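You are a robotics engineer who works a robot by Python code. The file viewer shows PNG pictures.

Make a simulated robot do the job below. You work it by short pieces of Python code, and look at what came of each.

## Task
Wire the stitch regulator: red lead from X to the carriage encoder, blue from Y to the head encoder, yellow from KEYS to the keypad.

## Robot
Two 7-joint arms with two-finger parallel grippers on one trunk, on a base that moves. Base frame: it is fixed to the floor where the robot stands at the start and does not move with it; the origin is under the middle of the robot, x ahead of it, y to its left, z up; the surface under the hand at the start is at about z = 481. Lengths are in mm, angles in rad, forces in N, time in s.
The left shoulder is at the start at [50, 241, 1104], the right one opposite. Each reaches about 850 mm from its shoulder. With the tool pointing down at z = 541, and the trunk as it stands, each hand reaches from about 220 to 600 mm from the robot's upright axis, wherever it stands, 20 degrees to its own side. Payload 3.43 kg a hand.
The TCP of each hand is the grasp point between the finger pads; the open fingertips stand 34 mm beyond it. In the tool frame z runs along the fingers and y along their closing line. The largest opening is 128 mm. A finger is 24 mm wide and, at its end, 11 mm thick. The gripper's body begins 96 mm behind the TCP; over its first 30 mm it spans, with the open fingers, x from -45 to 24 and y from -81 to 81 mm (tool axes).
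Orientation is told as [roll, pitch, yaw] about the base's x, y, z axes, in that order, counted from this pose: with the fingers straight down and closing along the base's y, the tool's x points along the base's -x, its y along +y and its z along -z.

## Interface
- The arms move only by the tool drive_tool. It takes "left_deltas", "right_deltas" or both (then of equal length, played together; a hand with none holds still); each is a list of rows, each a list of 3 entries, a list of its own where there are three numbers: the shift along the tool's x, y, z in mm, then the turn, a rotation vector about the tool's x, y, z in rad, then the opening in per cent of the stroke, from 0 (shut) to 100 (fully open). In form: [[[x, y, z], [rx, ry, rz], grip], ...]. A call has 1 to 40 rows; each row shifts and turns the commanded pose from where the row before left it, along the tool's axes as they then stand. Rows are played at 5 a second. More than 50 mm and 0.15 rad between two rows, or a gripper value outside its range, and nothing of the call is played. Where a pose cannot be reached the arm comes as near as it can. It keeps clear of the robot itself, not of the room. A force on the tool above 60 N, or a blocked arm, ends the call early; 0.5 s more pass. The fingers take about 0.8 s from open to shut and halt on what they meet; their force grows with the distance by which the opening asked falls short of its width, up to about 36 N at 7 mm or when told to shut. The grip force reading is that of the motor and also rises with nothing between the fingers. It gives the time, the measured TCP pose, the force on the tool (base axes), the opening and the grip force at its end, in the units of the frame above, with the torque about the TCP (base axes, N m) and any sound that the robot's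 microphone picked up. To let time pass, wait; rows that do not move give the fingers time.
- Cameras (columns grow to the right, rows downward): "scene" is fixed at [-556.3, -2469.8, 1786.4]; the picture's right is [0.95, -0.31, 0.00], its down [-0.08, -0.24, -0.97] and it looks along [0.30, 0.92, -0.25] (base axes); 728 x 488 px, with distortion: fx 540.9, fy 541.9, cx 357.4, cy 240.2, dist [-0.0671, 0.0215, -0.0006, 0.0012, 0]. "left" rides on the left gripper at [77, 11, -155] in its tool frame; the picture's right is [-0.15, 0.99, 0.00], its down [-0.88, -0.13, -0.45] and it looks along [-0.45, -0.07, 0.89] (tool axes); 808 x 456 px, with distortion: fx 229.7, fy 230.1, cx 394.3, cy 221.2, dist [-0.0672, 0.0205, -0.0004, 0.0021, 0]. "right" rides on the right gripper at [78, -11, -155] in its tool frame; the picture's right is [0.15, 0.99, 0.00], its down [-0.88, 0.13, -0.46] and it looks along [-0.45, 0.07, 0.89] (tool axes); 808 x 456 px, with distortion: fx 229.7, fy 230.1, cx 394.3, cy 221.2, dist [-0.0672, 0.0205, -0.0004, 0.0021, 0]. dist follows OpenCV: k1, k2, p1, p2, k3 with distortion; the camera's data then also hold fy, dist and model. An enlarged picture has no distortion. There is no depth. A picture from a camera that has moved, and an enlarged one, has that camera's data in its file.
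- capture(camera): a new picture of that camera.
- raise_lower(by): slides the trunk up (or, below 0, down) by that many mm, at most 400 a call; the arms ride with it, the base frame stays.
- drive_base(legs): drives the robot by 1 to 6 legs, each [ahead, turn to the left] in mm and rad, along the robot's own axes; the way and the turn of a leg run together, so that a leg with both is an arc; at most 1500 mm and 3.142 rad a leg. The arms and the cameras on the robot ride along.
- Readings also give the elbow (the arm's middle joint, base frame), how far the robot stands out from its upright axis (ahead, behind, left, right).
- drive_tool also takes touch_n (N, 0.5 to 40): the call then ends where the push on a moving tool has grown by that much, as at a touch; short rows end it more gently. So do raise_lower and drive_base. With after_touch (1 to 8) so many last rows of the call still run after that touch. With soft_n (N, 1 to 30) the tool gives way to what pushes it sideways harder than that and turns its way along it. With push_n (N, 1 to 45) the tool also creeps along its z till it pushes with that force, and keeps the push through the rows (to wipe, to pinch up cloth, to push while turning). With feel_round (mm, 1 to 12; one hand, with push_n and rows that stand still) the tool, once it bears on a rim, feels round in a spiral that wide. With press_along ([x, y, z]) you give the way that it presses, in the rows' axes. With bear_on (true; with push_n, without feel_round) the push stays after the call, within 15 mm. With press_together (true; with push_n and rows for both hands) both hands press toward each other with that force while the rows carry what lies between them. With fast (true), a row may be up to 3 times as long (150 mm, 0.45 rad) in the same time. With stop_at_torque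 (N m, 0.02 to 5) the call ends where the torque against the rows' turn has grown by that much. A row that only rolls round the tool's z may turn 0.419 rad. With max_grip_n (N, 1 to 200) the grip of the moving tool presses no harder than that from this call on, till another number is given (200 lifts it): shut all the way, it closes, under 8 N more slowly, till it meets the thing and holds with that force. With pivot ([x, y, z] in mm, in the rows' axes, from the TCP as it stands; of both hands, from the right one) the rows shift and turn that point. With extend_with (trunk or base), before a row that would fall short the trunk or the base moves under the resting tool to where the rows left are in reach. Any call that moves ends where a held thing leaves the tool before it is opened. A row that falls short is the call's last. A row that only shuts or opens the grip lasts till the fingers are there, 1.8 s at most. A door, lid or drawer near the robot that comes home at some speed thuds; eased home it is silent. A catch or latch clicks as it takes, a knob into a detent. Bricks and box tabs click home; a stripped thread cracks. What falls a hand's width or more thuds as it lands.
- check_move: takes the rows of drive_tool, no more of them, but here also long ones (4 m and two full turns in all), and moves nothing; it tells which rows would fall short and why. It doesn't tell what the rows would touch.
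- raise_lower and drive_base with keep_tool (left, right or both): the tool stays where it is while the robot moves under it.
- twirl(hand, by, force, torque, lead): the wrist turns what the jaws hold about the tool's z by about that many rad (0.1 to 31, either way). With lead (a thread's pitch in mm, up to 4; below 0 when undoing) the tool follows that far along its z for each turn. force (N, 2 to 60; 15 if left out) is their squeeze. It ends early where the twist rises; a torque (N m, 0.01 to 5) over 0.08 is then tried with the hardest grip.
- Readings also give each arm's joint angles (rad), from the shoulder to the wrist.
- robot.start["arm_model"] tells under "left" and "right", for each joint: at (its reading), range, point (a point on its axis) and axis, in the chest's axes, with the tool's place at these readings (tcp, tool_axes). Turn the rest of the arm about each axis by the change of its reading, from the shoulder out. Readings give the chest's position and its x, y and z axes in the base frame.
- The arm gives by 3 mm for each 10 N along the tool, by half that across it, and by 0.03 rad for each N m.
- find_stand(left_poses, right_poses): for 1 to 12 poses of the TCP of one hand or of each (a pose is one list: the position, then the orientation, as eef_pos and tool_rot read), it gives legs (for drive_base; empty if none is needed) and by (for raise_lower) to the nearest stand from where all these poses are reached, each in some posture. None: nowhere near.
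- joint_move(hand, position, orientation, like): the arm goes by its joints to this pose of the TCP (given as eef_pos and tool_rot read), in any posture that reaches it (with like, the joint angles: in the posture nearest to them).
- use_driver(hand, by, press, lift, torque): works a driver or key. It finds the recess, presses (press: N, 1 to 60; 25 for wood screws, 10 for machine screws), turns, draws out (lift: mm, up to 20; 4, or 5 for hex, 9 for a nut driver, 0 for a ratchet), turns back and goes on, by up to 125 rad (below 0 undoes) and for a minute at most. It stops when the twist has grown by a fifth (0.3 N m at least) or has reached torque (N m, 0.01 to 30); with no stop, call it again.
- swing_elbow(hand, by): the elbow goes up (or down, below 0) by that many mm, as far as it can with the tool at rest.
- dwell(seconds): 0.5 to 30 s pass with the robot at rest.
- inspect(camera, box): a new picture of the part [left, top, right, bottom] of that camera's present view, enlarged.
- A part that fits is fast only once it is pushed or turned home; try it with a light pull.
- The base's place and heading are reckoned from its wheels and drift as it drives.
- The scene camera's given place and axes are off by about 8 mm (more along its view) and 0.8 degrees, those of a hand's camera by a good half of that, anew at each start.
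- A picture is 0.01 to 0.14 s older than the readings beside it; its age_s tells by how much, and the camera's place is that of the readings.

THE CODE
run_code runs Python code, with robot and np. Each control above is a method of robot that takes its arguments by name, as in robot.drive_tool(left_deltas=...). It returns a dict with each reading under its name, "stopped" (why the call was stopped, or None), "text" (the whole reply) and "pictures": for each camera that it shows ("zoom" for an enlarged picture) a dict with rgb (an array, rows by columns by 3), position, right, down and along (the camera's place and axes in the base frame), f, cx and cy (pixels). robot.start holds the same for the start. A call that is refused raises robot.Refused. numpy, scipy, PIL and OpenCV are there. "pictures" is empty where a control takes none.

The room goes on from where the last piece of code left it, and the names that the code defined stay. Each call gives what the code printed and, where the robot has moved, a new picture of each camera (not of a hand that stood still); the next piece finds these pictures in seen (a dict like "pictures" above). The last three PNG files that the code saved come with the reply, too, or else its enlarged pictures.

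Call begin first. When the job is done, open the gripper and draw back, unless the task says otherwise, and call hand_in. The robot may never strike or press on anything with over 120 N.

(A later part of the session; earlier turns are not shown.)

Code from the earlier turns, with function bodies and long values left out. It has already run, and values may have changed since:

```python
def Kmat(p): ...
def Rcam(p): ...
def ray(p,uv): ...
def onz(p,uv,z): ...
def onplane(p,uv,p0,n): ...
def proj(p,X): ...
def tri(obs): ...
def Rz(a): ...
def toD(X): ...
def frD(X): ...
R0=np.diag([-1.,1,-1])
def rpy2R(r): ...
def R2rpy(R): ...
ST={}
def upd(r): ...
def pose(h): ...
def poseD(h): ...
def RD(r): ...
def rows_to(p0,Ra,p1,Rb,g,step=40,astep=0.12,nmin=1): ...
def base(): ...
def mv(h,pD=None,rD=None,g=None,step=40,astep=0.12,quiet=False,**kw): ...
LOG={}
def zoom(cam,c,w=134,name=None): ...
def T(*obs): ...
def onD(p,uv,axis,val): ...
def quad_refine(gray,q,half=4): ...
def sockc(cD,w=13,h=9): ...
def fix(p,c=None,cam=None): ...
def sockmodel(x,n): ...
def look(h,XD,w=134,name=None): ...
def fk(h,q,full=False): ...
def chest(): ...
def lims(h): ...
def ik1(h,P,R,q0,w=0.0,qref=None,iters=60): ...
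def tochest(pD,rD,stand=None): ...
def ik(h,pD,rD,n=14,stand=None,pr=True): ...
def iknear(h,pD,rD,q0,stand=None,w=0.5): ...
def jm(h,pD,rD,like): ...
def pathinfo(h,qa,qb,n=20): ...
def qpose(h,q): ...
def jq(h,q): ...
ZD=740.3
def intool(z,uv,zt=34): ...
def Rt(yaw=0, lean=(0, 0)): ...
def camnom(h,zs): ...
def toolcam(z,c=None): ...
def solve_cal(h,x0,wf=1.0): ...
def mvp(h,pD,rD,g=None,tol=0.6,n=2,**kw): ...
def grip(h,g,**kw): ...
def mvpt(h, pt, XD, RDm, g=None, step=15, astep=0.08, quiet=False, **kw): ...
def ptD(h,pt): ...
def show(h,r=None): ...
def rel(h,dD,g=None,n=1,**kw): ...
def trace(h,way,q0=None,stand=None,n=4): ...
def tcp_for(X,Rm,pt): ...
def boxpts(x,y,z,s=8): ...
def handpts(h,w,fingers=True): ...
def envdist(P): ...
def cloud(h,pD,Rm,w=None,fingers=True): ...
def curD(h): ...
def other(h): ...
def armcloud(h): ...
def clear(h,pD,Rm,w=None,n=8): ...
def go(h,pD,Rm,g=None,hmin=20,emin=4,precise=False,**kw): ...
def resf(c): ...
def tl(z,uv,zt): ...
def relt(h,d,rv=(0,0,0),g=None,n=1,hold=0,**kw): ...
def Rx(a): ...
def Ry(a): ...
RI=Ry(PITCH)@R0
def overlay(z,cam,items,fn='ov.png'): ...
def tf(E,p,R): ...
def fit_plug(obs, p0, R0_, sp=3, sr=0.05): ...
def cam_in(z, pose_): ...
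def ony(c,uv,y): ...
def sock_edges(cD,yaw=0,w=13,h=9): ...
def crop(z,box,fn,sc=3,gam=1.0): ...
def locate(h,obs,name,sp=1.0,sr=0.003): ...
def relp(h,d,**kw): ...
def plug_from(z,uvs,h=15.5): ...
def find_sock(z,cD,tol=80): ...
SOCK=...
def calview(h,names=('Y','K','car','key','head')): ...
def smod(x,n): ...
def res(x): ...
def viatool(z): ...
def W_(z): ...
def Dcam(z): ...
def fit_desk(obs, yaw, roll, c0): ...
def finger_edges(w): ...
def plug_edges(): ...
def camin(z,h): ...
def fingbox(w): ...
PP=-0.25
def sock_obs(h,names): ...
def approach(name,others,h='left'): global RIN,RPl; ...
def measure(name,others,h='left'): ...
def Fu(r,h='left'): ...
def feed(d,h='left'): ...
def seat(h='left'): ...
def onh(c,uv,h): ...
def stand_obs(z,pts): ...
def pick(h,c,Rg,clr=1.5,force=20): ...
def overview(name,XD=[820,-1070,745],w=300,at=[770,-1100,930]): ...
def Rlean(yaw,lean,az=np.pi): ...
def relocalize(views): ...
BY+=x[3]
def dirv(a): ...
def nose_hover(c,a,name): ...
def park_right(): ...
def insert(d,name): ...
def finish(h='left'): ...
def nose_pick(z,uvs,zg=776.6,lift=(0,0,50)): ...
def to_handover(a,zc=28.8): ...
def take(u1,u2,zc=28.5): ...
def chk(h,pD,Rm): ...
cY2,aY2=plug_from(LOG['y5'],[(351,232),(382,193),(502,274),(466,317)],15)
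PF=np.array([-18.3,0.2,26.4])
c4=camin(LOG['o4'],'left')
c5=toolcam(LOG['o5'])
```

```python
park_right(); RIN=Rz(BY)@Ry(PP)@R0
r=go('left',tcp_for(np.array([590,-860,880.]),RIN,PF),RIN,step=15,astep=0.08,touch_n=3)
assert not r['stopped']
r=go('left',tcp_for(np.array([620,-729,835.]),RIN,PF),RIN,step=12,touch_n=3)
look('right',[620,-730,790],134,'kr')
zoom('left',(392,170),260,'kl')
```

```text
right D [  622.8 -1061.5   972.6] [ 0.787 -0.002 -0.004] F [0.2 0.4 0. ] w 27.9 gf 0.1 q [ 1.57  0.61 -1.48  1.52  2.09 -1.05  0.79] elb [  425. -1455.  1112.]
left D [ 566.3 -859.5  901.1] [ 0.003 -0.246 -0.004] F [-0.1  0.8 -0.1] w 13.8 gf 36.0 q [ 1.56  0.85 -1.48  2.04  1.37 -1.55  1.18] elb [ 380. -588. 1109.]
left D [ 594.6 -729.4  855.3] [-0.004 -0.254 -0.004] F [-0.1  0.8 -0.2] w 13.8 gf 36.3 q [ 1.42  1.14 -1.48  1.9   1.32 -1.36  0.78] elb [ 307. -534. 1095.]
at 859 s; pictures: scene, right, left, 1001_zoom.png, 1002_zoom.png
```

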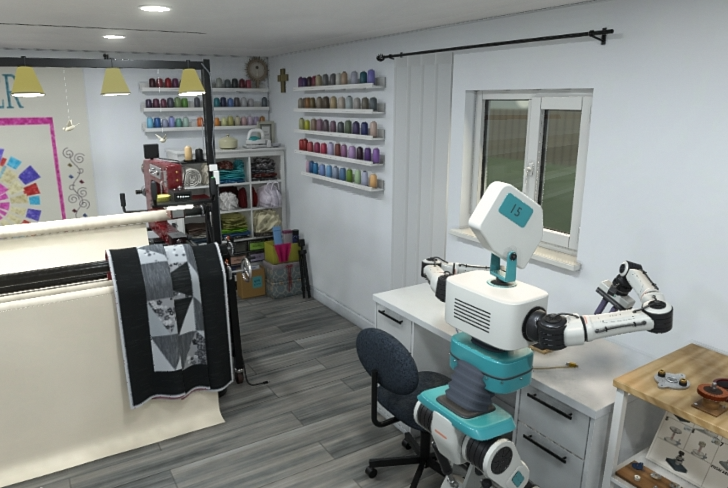

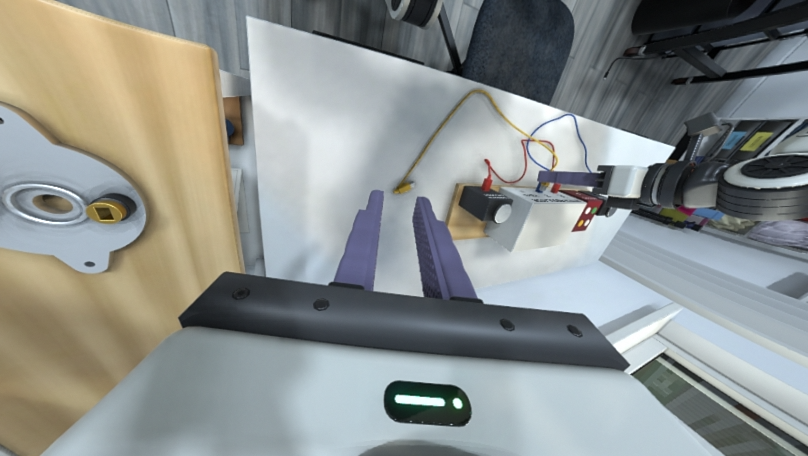

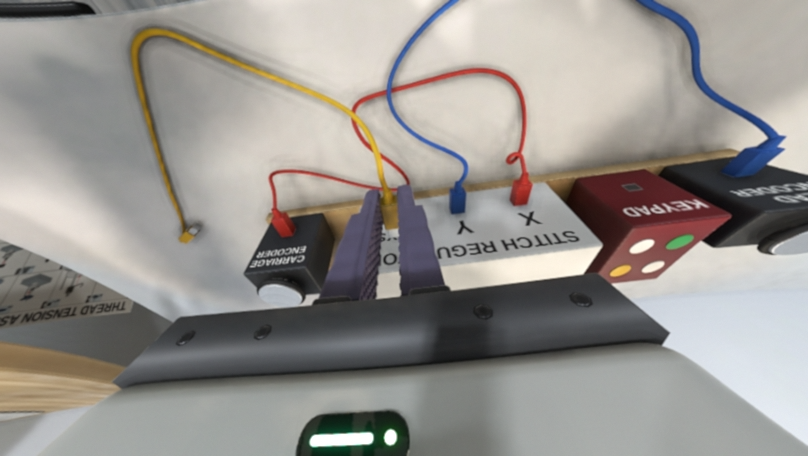

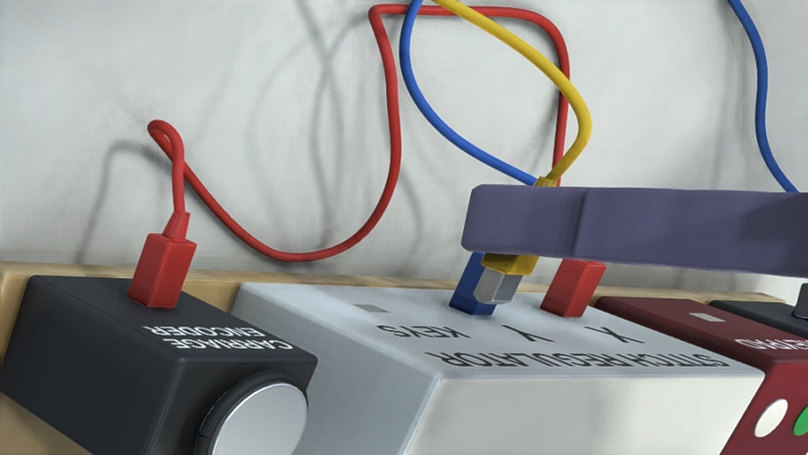

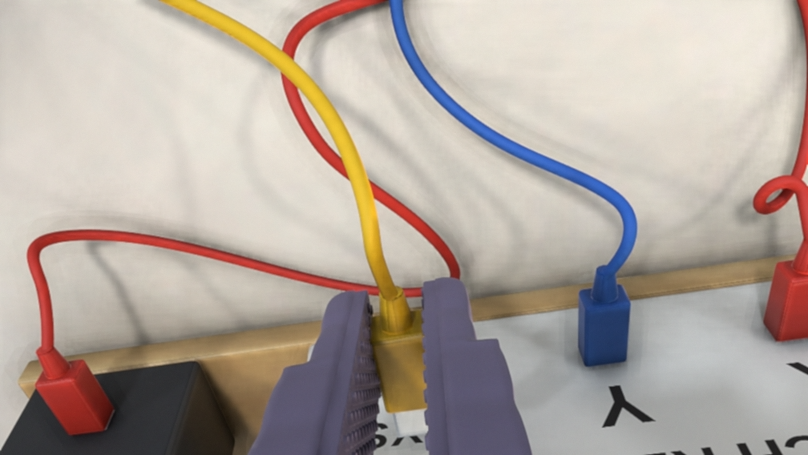

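```python
r=go('left',tcp_for(np.array([630,-729,800.]),RIN,PF),RIN,step=5,touch_n=3)
assert not r['stopped']
d=approach('K',['key'])
look('right',[630,-730,790],100,'kr')
```

```text
left D [ 606.5 -728.3  819.2] [ 0.001 -0.245 -0.005] F [-0.4 -0.4  0.6] w 13.8 gf 36.5 q [ 1.36  1.09 -1.51  1.83  1.27 -1.29  0.77] elb [ 314. -541. 1081.]
left D [ 604.9 -729.1  810.7] [ 0.001 -0.245 -0.006] F [-0.8  0.3 -0.1] w 13.8 gf 35.8 q [ 1.34  1.1  -1.52  1.83  1.25 -1.27  0.78] elb [ 317. -539. 1079.]
shift D [-0.065  0.076  0.171] rot [ 0. -0.  0.] rms 0.2838927036699441
socket in plug frame [24.679 -0.013  0.191]
at 863 s; pictures: scene, left, ov.png
```

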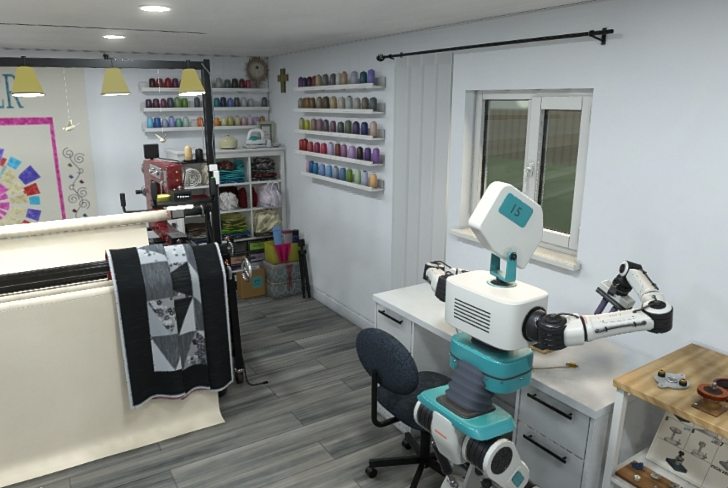

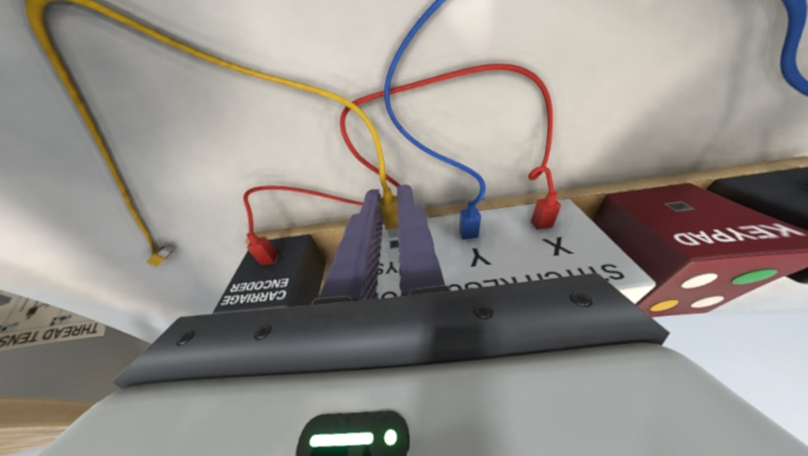

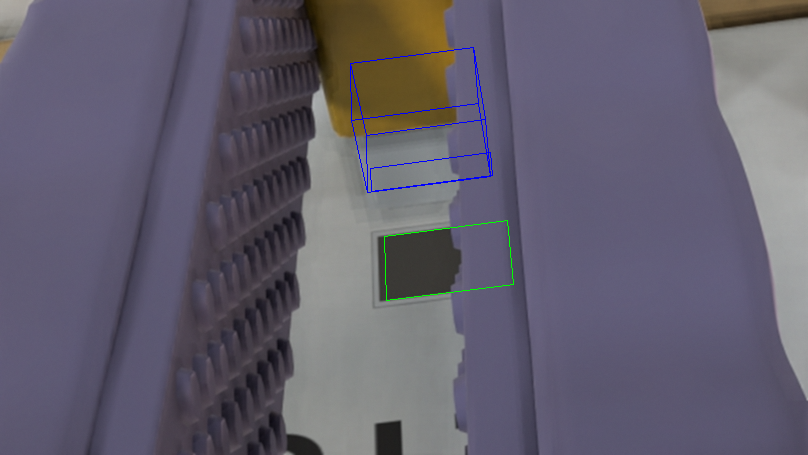

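```python
d[1]-=0.6
ok=insert(d,'K'); print(ok)
```

```text
left D [ 612.9 -729.7  810.9] [ 0.001 -0.246 -0.006] F [ 0.2 -0.  -0.2] w 13.8 gf 36.1 q [ 1.34  1.07 -1.51  1.8   1.26 -1.28  0.76] elb [ 321. -547. 1076.]
   front [ 637.119 -729.616  789.752] mean F [ 0.18   0.057 -0.08 ]
left D [ 620.4 -728.3  811.3] [ 0.003 -0.243 -0.005] F [1.3 0.7 0.4] w 13.8 gf 36.0 q [ 1.34  1.05 -1.51  1.76  1.26 -1.28  0.75] elb [ 327. -548. 1075.]
   > stopped in row 14 (left hand): the force on the tool changed by as much as was asked; the commanded pose now lies on the row's line, as far along as the tool got
   front [ 644.535 -728.158  790.08 ] mean F None
depth 3.192404859090061
not in
False
at 867 s; pictures: scene, left, 1017_zoom.png
```

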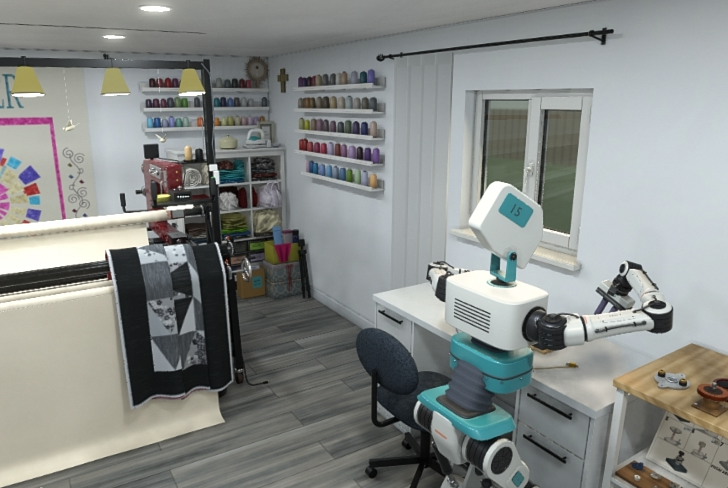

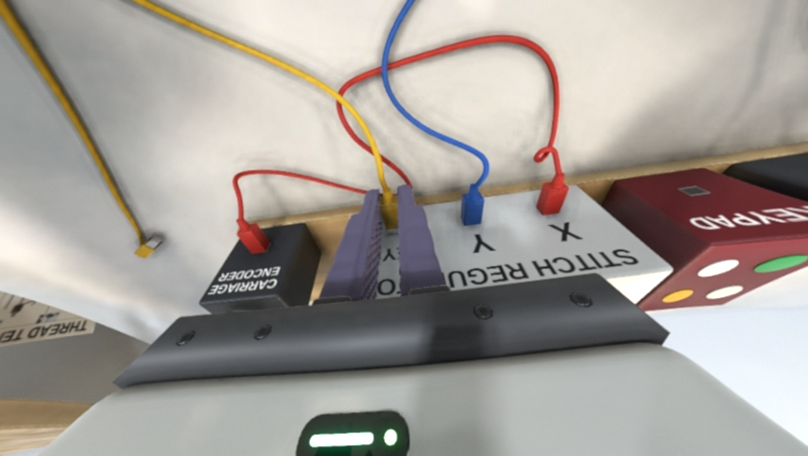

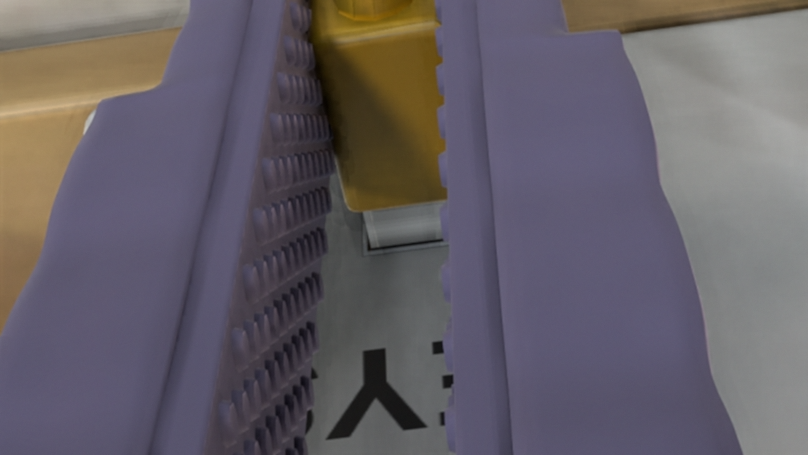

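```python
ok=seat(); print(ok)
```

```text
left D [ 620.5 -728.4  811.4] [ 0.003 -0.24  -0.001] F [-2.2  1.1  1.1] w 13.8 gf 36.5 q [ 1.34  1.05 -1.51  1.76  1.26 -1.28  0.75] elb [ 328. -550. 1074.]
   front [ 644.543 -728.183  790.107] mean F [-1.51   1.917  0.55 ]
left D [ 622.3 -728.7  811. ] [ 0.004 -0.238 -0.005] F [-3.9  2.1  1.3] w 13.8 gf 36.4 q [ 1.34  1.04 -1.51  1.75  1.27 -1.28  0.74] elb [ 332. -551. 1076.]
   front [ 646.294 -728.508  789.66 ] mean F [-3.69   1.352  0.66 ]
left D [ 623.2 -728.8  811.6] [ 0.005 -0.237 -0.002] F [-5.8  2.5  2.2] w 13.8 gf 35.1 q [ 1.34  1.04 -1.51  1.74  1.27 -1.29  0.74] elb [ 331. -549. 1078.]
   front [ 647.168 -728.537  790.236] mean F [-5.907  1.963  1.29 ]
left D [ 625.7 -729.1  810.5] [ 0.006 -0.233 -0.001] F [-7.6  1.3  1.7] w 13.8 gf 36.0 q [ 1.34  1.03 -1.5   1.74  1.28 -1.29  0.74] elb [ 331. -550. 1075.]
   front [ 649.603 -728.722  789.04 ] mean F [-8.708  2.033  2.37 ]
left D [ 625.9 -729.   811.5] [ 0.006 -0.244 -0.009] F [-8.3  1.5  2.3] w 13.8 gf 35.7 q [ 1.34  1.03 -1.5   1.74  1.27 -1.28  0.74] elb [ 331. -552. 1073.]
   front [ 650.058 -728.868  790.305] mean F [-8.133  1.7    2.76 ]
left D [ 628.9 -729.7  810.2] [ 0.008 -0.24  -0.009] F [-9.6  3.2  2.9] w 13.8 gf 36.2 q [ 1.34  1.03 -1.5   1.73  1.27 -1.28  0.73] elb [ 332. -552. 1076.]
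   > heard: snap
   front [ 652.904 -729.465  788.909] mean F [-8.741  2.465  2.55 ]
True
at 876 s; pictures: scene, left, 1025_zoom.png
```

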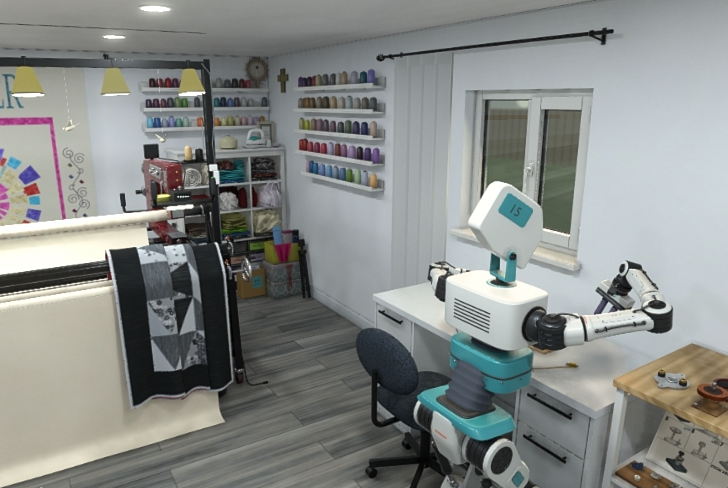

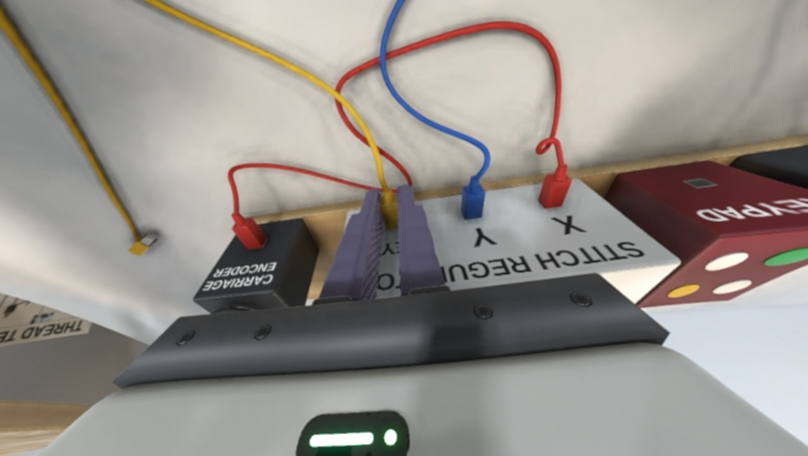

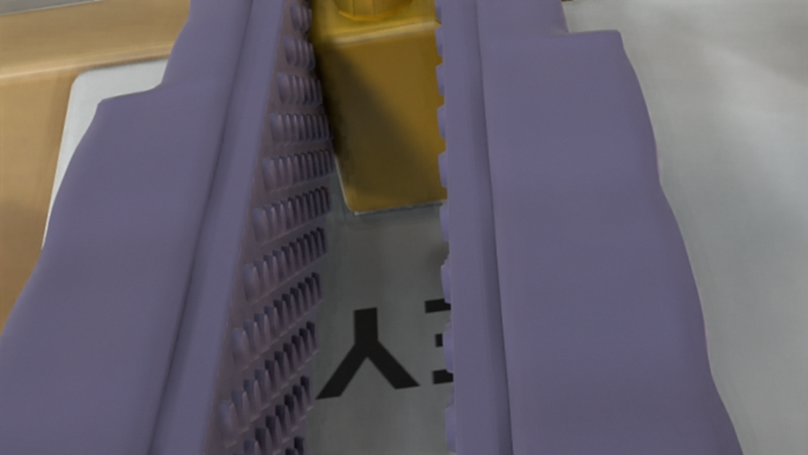

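```python
finish()
r=go('left',[570,-760,930],Ry(-0.25)@R0,g=24,step=20)
look('left',SOCK['K'],134,'hd')
look('right',[690,-1060,750],134,'y6')
```

```text
+1.2 [ 653.3 -729.5  788.9] [-8.7  1.9  1.9] []
  +1.2 [ 653.3 -729.1  789.7] [-10.3   2.9   2.5] []
  +1.2 [ 653.3 -729.1  789.7] [-13.7   2.6   3.4] []
  -4.5 [ 653.3 -729.   789.7] [-5.   1.3  1.1] []
  -0.9 [ 653.3 -729.1  789.7] [-2.4  1.7  0.6] []
  -0.9 [ 653.3 -729.1  789.7] [-2.3  1.8  0.2] []
  -0.9 [ 653.3 -729.2  789.7] [ 1.   2.  -0.3] []
  -0.9 [ 653.3 -729.1  789.6] [ 2.7  2.  -0.2] []
  +1.3 [ 653.3 -729.1  789.7] [1.2 2.6 0.1] []
left D [ 627.  -731.6  809.9] [ 0.005 -0.248 -0.005] F [ 0.8  0.1 -0.2] w 28.0 gf 0.1 q [ 1.34  1.03 -1.5   1.74  1.26 -1.28  0.74] elb [ 332. -549. 1074.]
left D [ 613.4 -729.4  869.2] [ 0.004 -0.249 -0.007] F [-0.1 -0.3 -0.2] w 28.0 gf 0.0 q [ 1.45  1.08 -1.44  1.83  1.35 -1.43  0.75] elb [ 319. -543. 1084.]
left D [ 569.6 -760.6  929.6] [-0.001 -0.248 -0.003] F [-1.1 -0.4 -0.9] w 30.9 gf 0.1 q [ 1.54  1.11 -1.35  2.01  1.45 -1.6   0.89] elb [ 315. -539. 1104.]
at 889 s; pictures: scene, left, 1035_zoom.png, 1041_zoom.png, 1043_zoom.png
```

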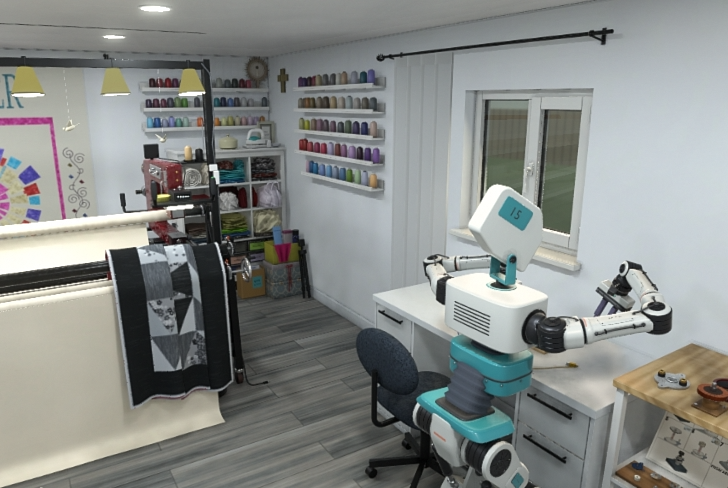

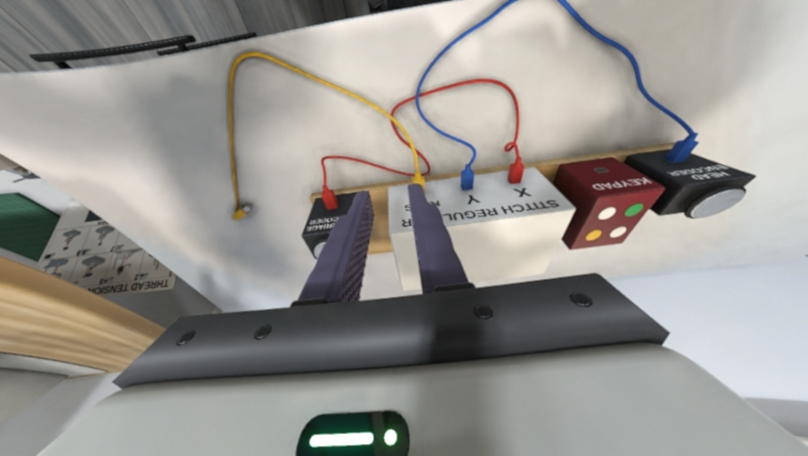

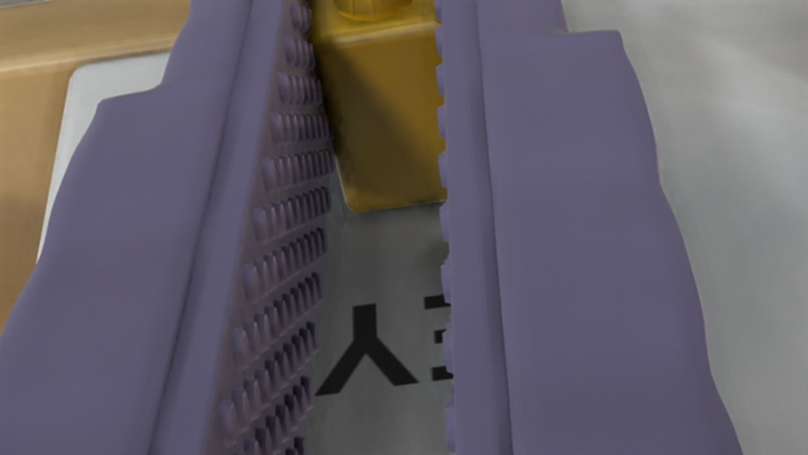

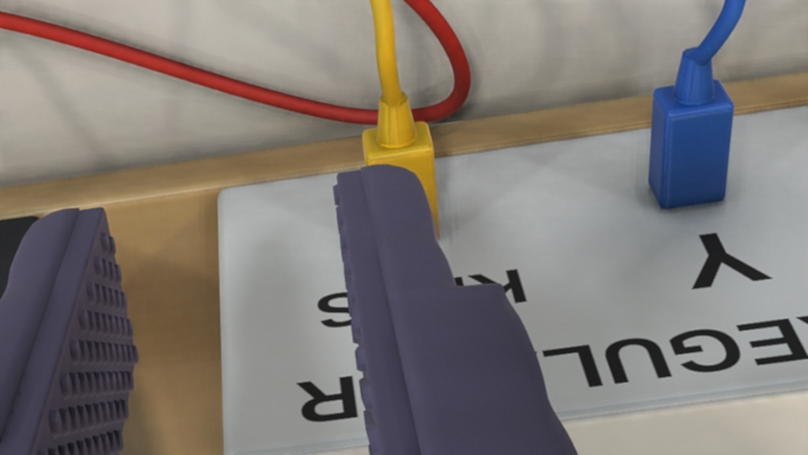

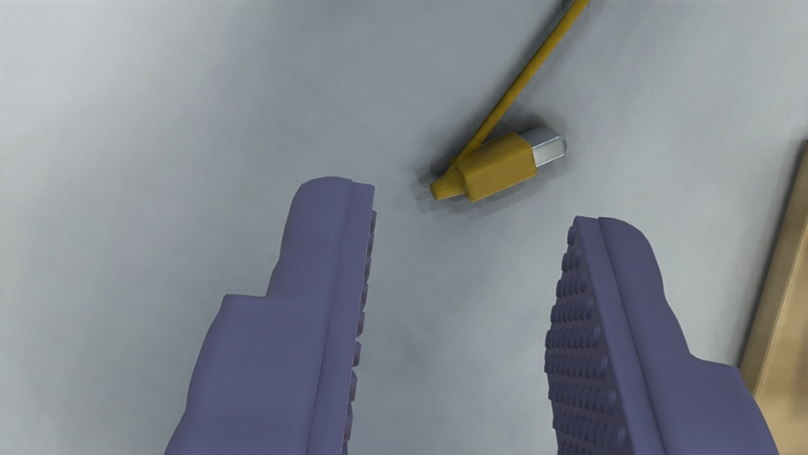

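```python
cY1,aY1=plug_from(LOG['y6'],[(531,146),(537,175),(473,203),(466,174)],15)
go('left',[540,-700,960],Rx(-0.4)@Ry(-0.25)@R0,g=24)
z=nose_hover(cY1,aY1,'n1')
```

```text
centre [  666.207 -1030.351   755.3  ] dir 2.0040220812791887 len 24.707515961935506 wid 11.2313244386098 11.268555770059349
left D [ 541.6 -700.6  958.6] [-0.416 -0.231  0.098] F [ 0.1  0.9 -0.5] w 30.9 gf 0.0 q [ 1.46  1.47 -1.24  1.91  1.88 -1.38  0.5 ] elb [ 210. -498. 1104.]
right D [  655.7 -1007.9   803.3] [-0.002 -0.004  2.009] F [-0.2 -0.  -0.1] w 25.8 gf 0.0 q [ 1.48 -0.11 -1.7   0.82  1.59 -1.43 -1.07] elb [  460. -1236.  1079.]
at 897 s; pictures: scene, right, left, 1052_zoom.png
```

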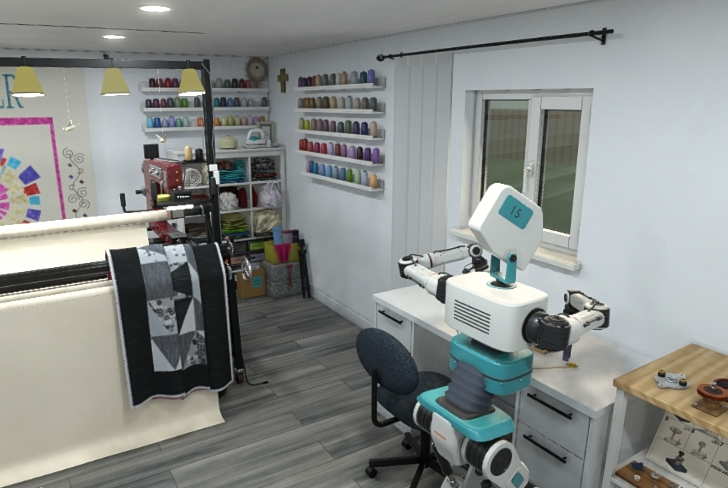

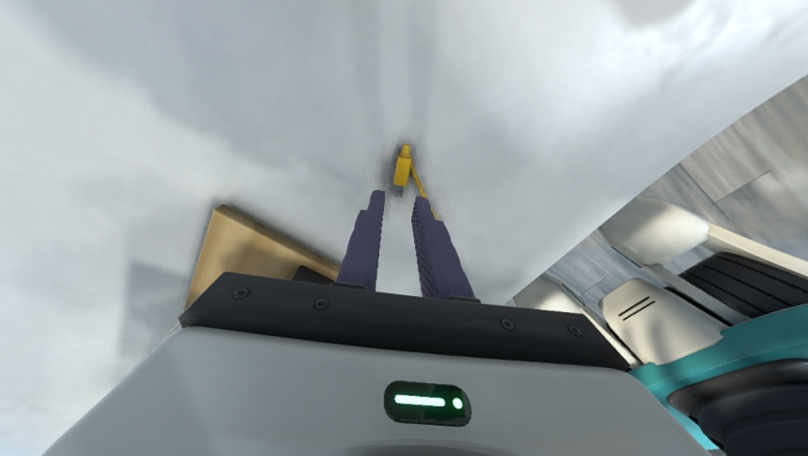

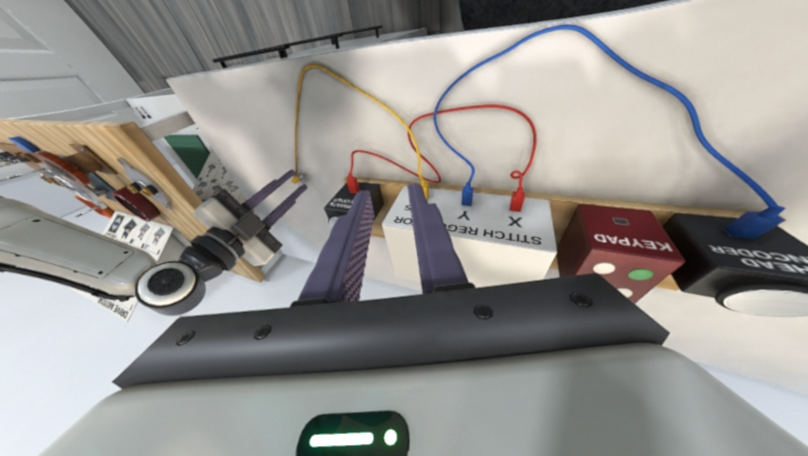

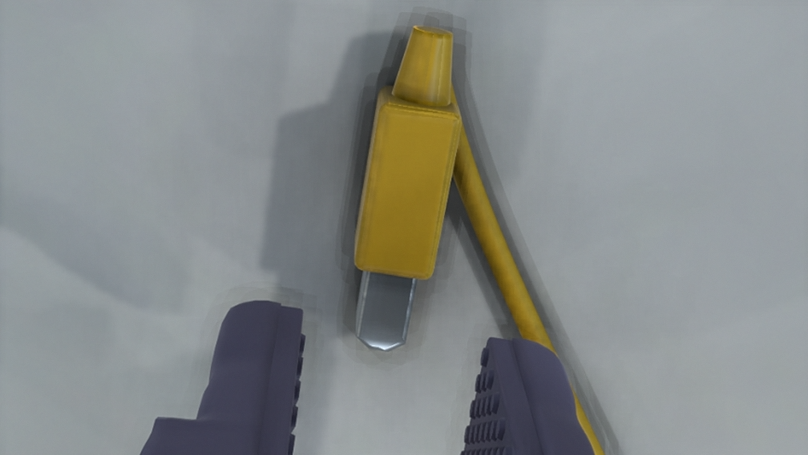

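```python
z=LOG['n1']; zc_=curD('right')[0][2]-(ZD+2.2)
print([tl(z,uv,zc_).round(1) for uv in [(470,190),(510,280),(535,335),(592,440)]])
zt=curD('right')[0][2]-(ZD+15)
C=np.array([tl(z,uv,zt) for uv in [(355,268),(432,280),(462,115),(381,102)]]); f=(C[0]+C[1])/2; b=(C[2]+C[3])/2; ang=np.arctan2(b[1]-f[1],b[0]-f[0]); print('front',f,'ang',ang)
d=f-Rz(ang)@np.array([13.3,0,0])
relt('right',[d[0],d[1],0],rv=[0,0,ang],g=15)
r=relt('right',[0,0,curD('right')[0][2]-782.5],n=10,touch_n=2.5)
zoom('right',(402,190),110,'n2')
```

```text
[array([26.2, 10.3, 60.8]), array([12.5, 19.6, 60.8]), array([ 3.7, 25.8, 60.8]), array([-13.7,  39.7,  60.8])]
front [14.608 -0.484 48.   ] ang -0.006169616749442521
right D [  655.4 -1009.6   803.5] [-0.002 -0.004  2.009] F [ 0.2 -0.5 -0.1] w 19.0 gf 0.1 q [ 1.48 -0.11 -1.7   0.82  1.59 -1.43 -1.08] elb [  465. -1237.  1081.]
right D [  656.6 -1009.4   782.8] [ 0.    -0.004  2.009] F [-0.4 -0.5  0.3] w 19.0 gf 0.1 q [ 1.47 -0.12 -1.74  0.79  1.62 -1.38 -1.09] elb [  465. -1233.  1070.]
at 900 s; pictures: scene, right, 1056_zoom.png
```

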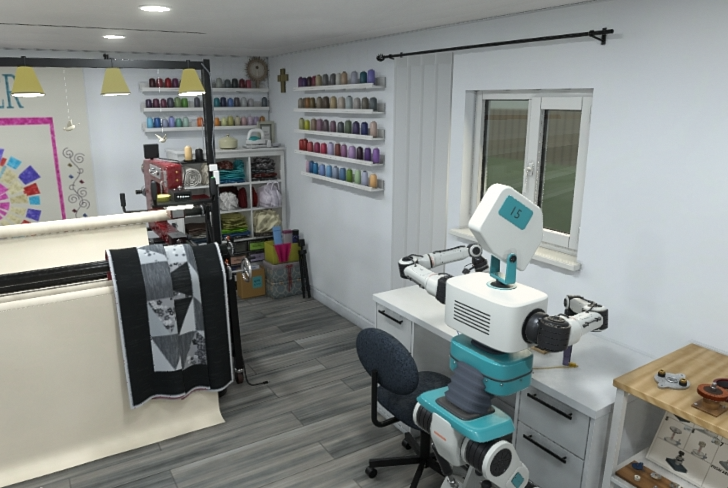

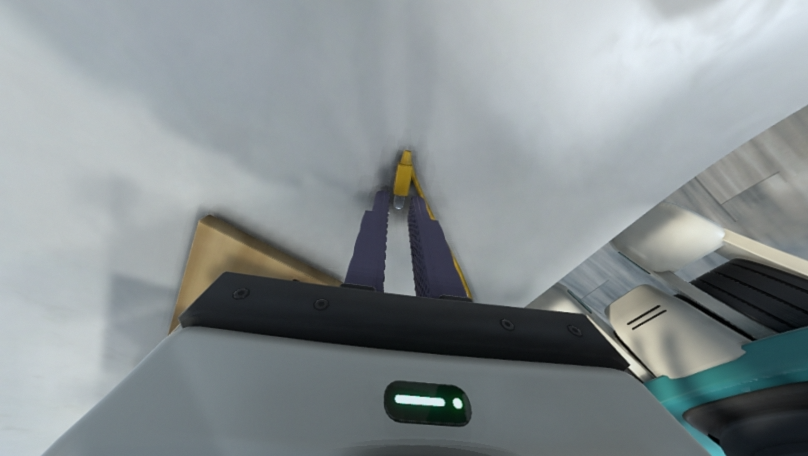

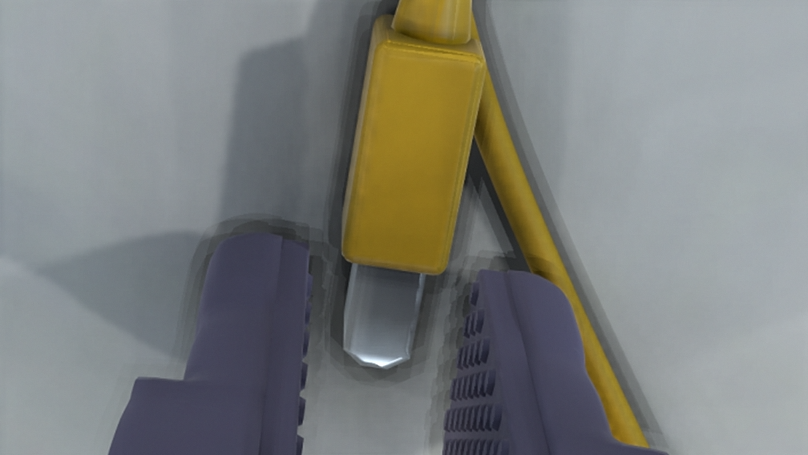

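```python
grip('right',10)
r=relt('right',[0,0,curD('right')[0][2]-776.8],n=6,touch_n=2.5)
r=grip('right',0,max_grip_n=32)
r=rel('right',[0,0,50],n=6,touch_n=3)
zoom('right',(402,190),110,'n2')
print(ST['right_gripper_width'])
```

```text
right D [  656.7 -1009.4   782.8] [-0.001 -0.006  2.019] F [ 0.4 -0.2 -0.4] w 12.9 gf 0.1 q [ 1.47 -0.12 -1.74  0.79  1.62 -1.38 -1.1 ] elb [  465. -1233.  1070.]
right D [  656.5 -1008.8   777.1] [ 0.001 -0.005  2.019] F [ 0.3 -0.4  1.5] w 12.8 gf 0.0 q [ 1.46 -0.13 -1.75  0.78  1.61 -1.38 -1.1 ] elb [  461. -1230.  1072.]
   > stopped in row 6 (right hand): the force on the tool changed by as much as was asked; the commanded pose now lies on the row's line, as far along as the tool got
right D [  656.1 -1008.4   777.3] [ 0.001 -0.005  2.019] F [-0.2  0.  -0.1] w 6.6 gf 32.1 q [ 1.46 -0.13 -1.75  0.78  1.61 -1.38 -1.1 ] elb [  464. -1232.  1069.]
right D [  657.2 -1008.6   826.6] [-0.001 -0.005  2.019] F [ 0.5 -0.5 -0.7] w 6.6 gf 32.5 q [ 1.54 -0.1  -1.69  0.84  1.63 -1.46 -1.08] elb [  465. -1238.  1092.]
6.6
at 906 s; pictures: scene, right, 1062_zoom.png
```

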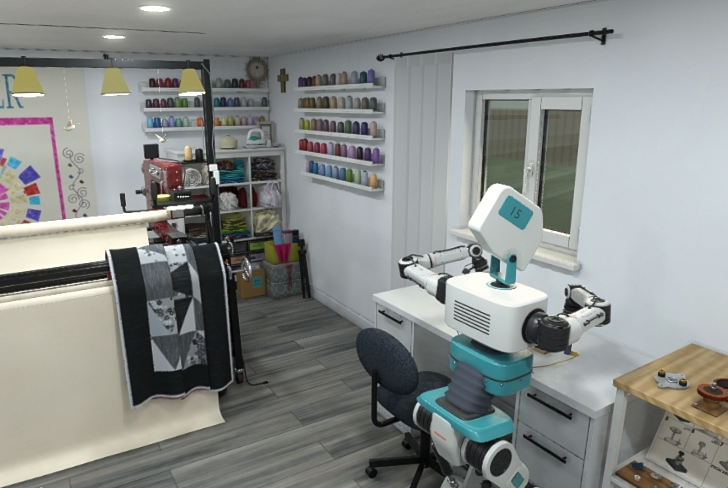

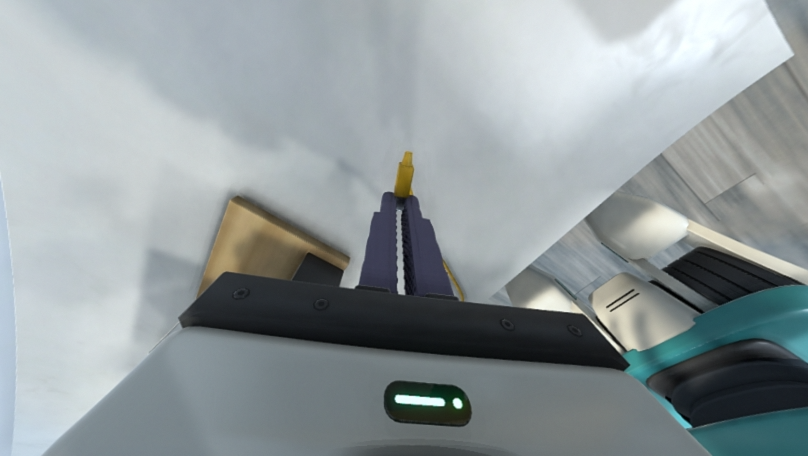

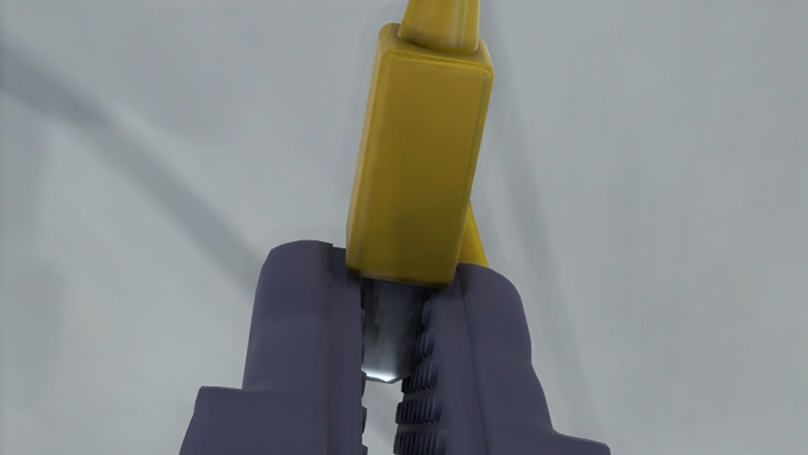

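```python
go('right',tcp_for([650,-1060,860],Rt(1.5),[25.3,0,28.8]),Rt(1.5),step=15,astep=0.09,quiet=True,touch_n=4)
to_handover(2.0,zc=28.8)
```

```text
right D [  606.6 -1011.1   922.2] [ 0.778 -0.002 -0.002] F [-0.9  0.6 -0.9] w 6.6 gf 31.9 q [ 1.45  0.51 -1.45  1.56  1.91 -0.97  0.92] elb [  436. -1425.  1072.]
left D [ 560.2 -940.7  948.3] [-0.8   -0.172  0.177] F [-0.1  0.9 -0.9] w 30.9 gf 0.1 q [ 1.31  1.08 -1.26  2.08  1.72 -0.91  1.02] elb [ 321. -543. 1075.]
at 920 s; pictures: scene, right, left, 1077_zoom.png, 1079_zoom.png
```

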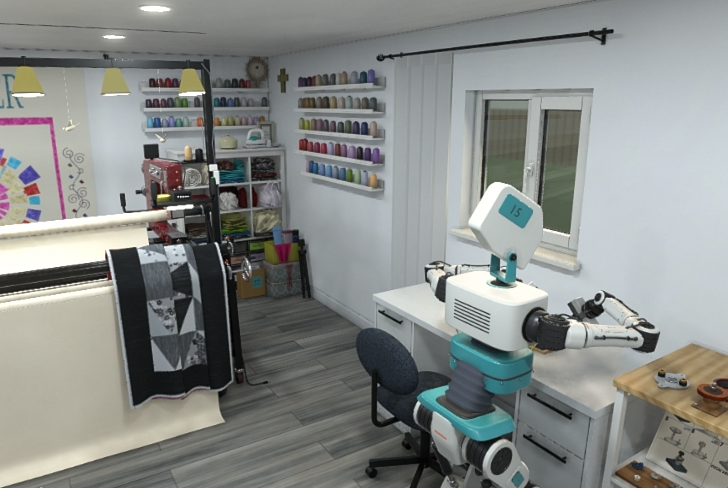

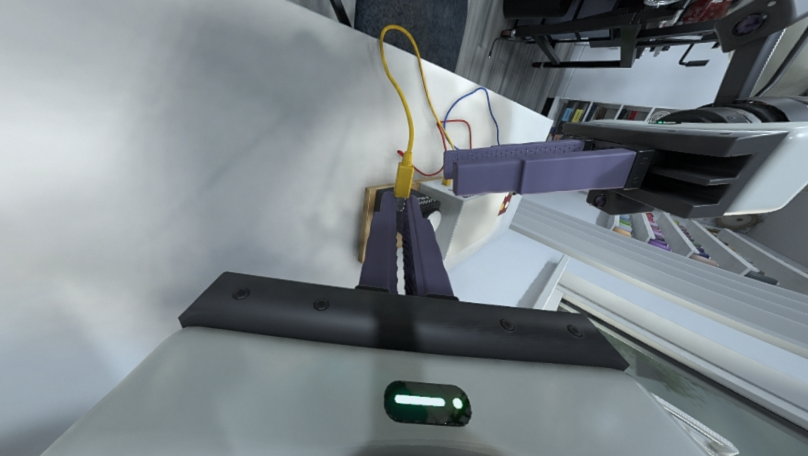

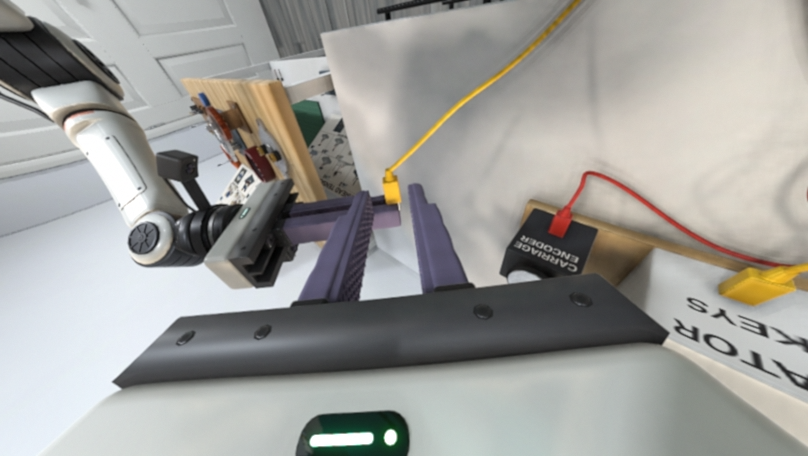

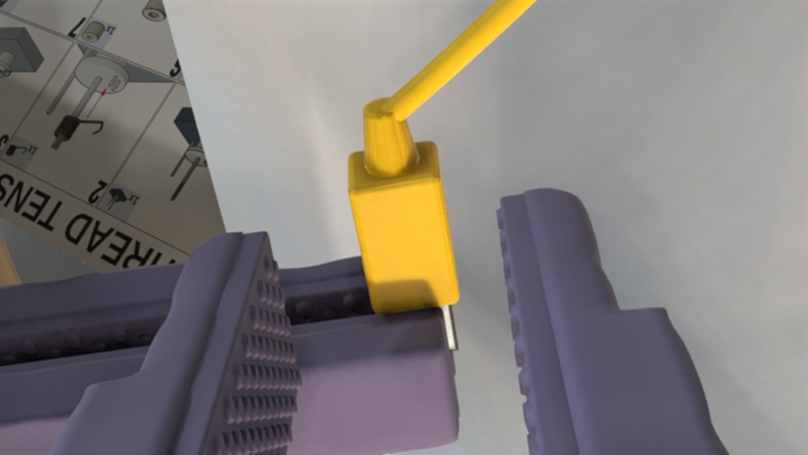

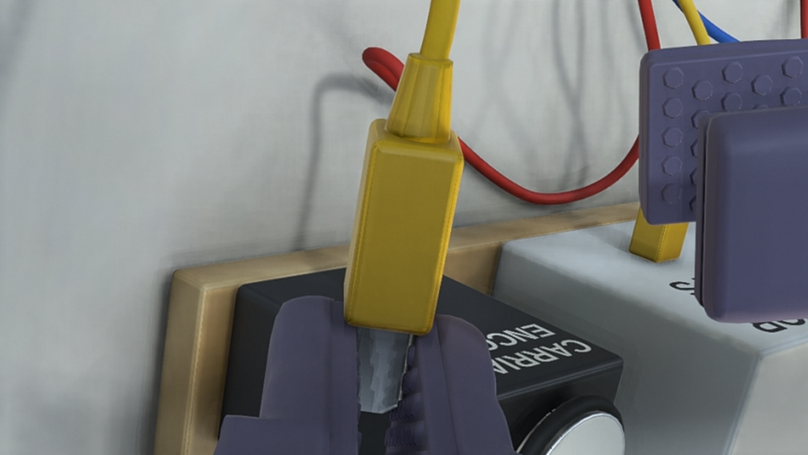

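```python
take([(349,191),(442,178),(373,315),(460,303),(348,154),(437,141)],[(370,146),(464,158),(344,322),(431,335)],28.8)
```

```text
fit d [ 0.214  1.521 -1.684 -0.029 -0.018 -0.015] res [ 0.   2.1  0.6  1.5 -1.3 -0.9 -0.9 -1.3 -0.6  1.5  0.1  1.3  0.5  1.1 -2.8  1.2  1.1 -1.9 -0.  -4.3]
move [ 1.435 -0.193 46.756] rot [-0.029 -0.022 -0.017]
left D [ 559.7 -943.3  946.7] [-0.802 -0.176  0.177] F [-0.4  0.9 -0.2] w 30.9 gf 0.0 q [ 1.31  1.08 -1.26  2.08  1.72 -0.91  1.03] elb [ 321. -543. 1075.]
left D [ 570.1 -975.3  915.9] [-0.802 -0.176  0.177] F [-0.1  0.3  0.4] w 30.9 gf 0.1 q [ 1.26  0.96 -1.31  2.04  1.59 -0.85  1.09] elb [ 346. -565. 1056.]
left D [ 570.3 -975.   915.7] [-0.801 -0.171  0.178] F [-0.6 -0.6 -0.5] w 14.1 gf 35.9 q [ 1.26  0.96 -1.31  2.04  1.59 -0.85  1.09] elb [ 346. -565. 1056.]
right D [  606.8 -1011.    922.4] [ 0.778 -0.002 -0.002] F [-0.6 -0.9 -0.3] w 6.6 gf 32.1 q [ 1.44  0.51 -1.46  1.56  1.9  -0.96  0.91] elb [  433. -1423.  1080.]
right D [  606.8 -1011.    922.4] [ 0.778 -0.002 -0.002] F [-0.9 -0.4  0. ] w 27.8 gf 0.1 q [ 1.44  0.51 -1.46  1.56  1.9  -0.96  0.91] elb [  433. -1423.  1080.]
right D [  613.5 -1025.6   937.4] [ 0.778 -0.002 -0.002] F [-0.6 -0.2 -0.3] w 27.8 gf 0.1 q [ 1.48  0.54 -1.43  1.54  1.95 -1.02  0.88] elb [  434. -1430.  1080.]
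at 927 s; pictures: scene, right, left, ov.png, ov2.png
```

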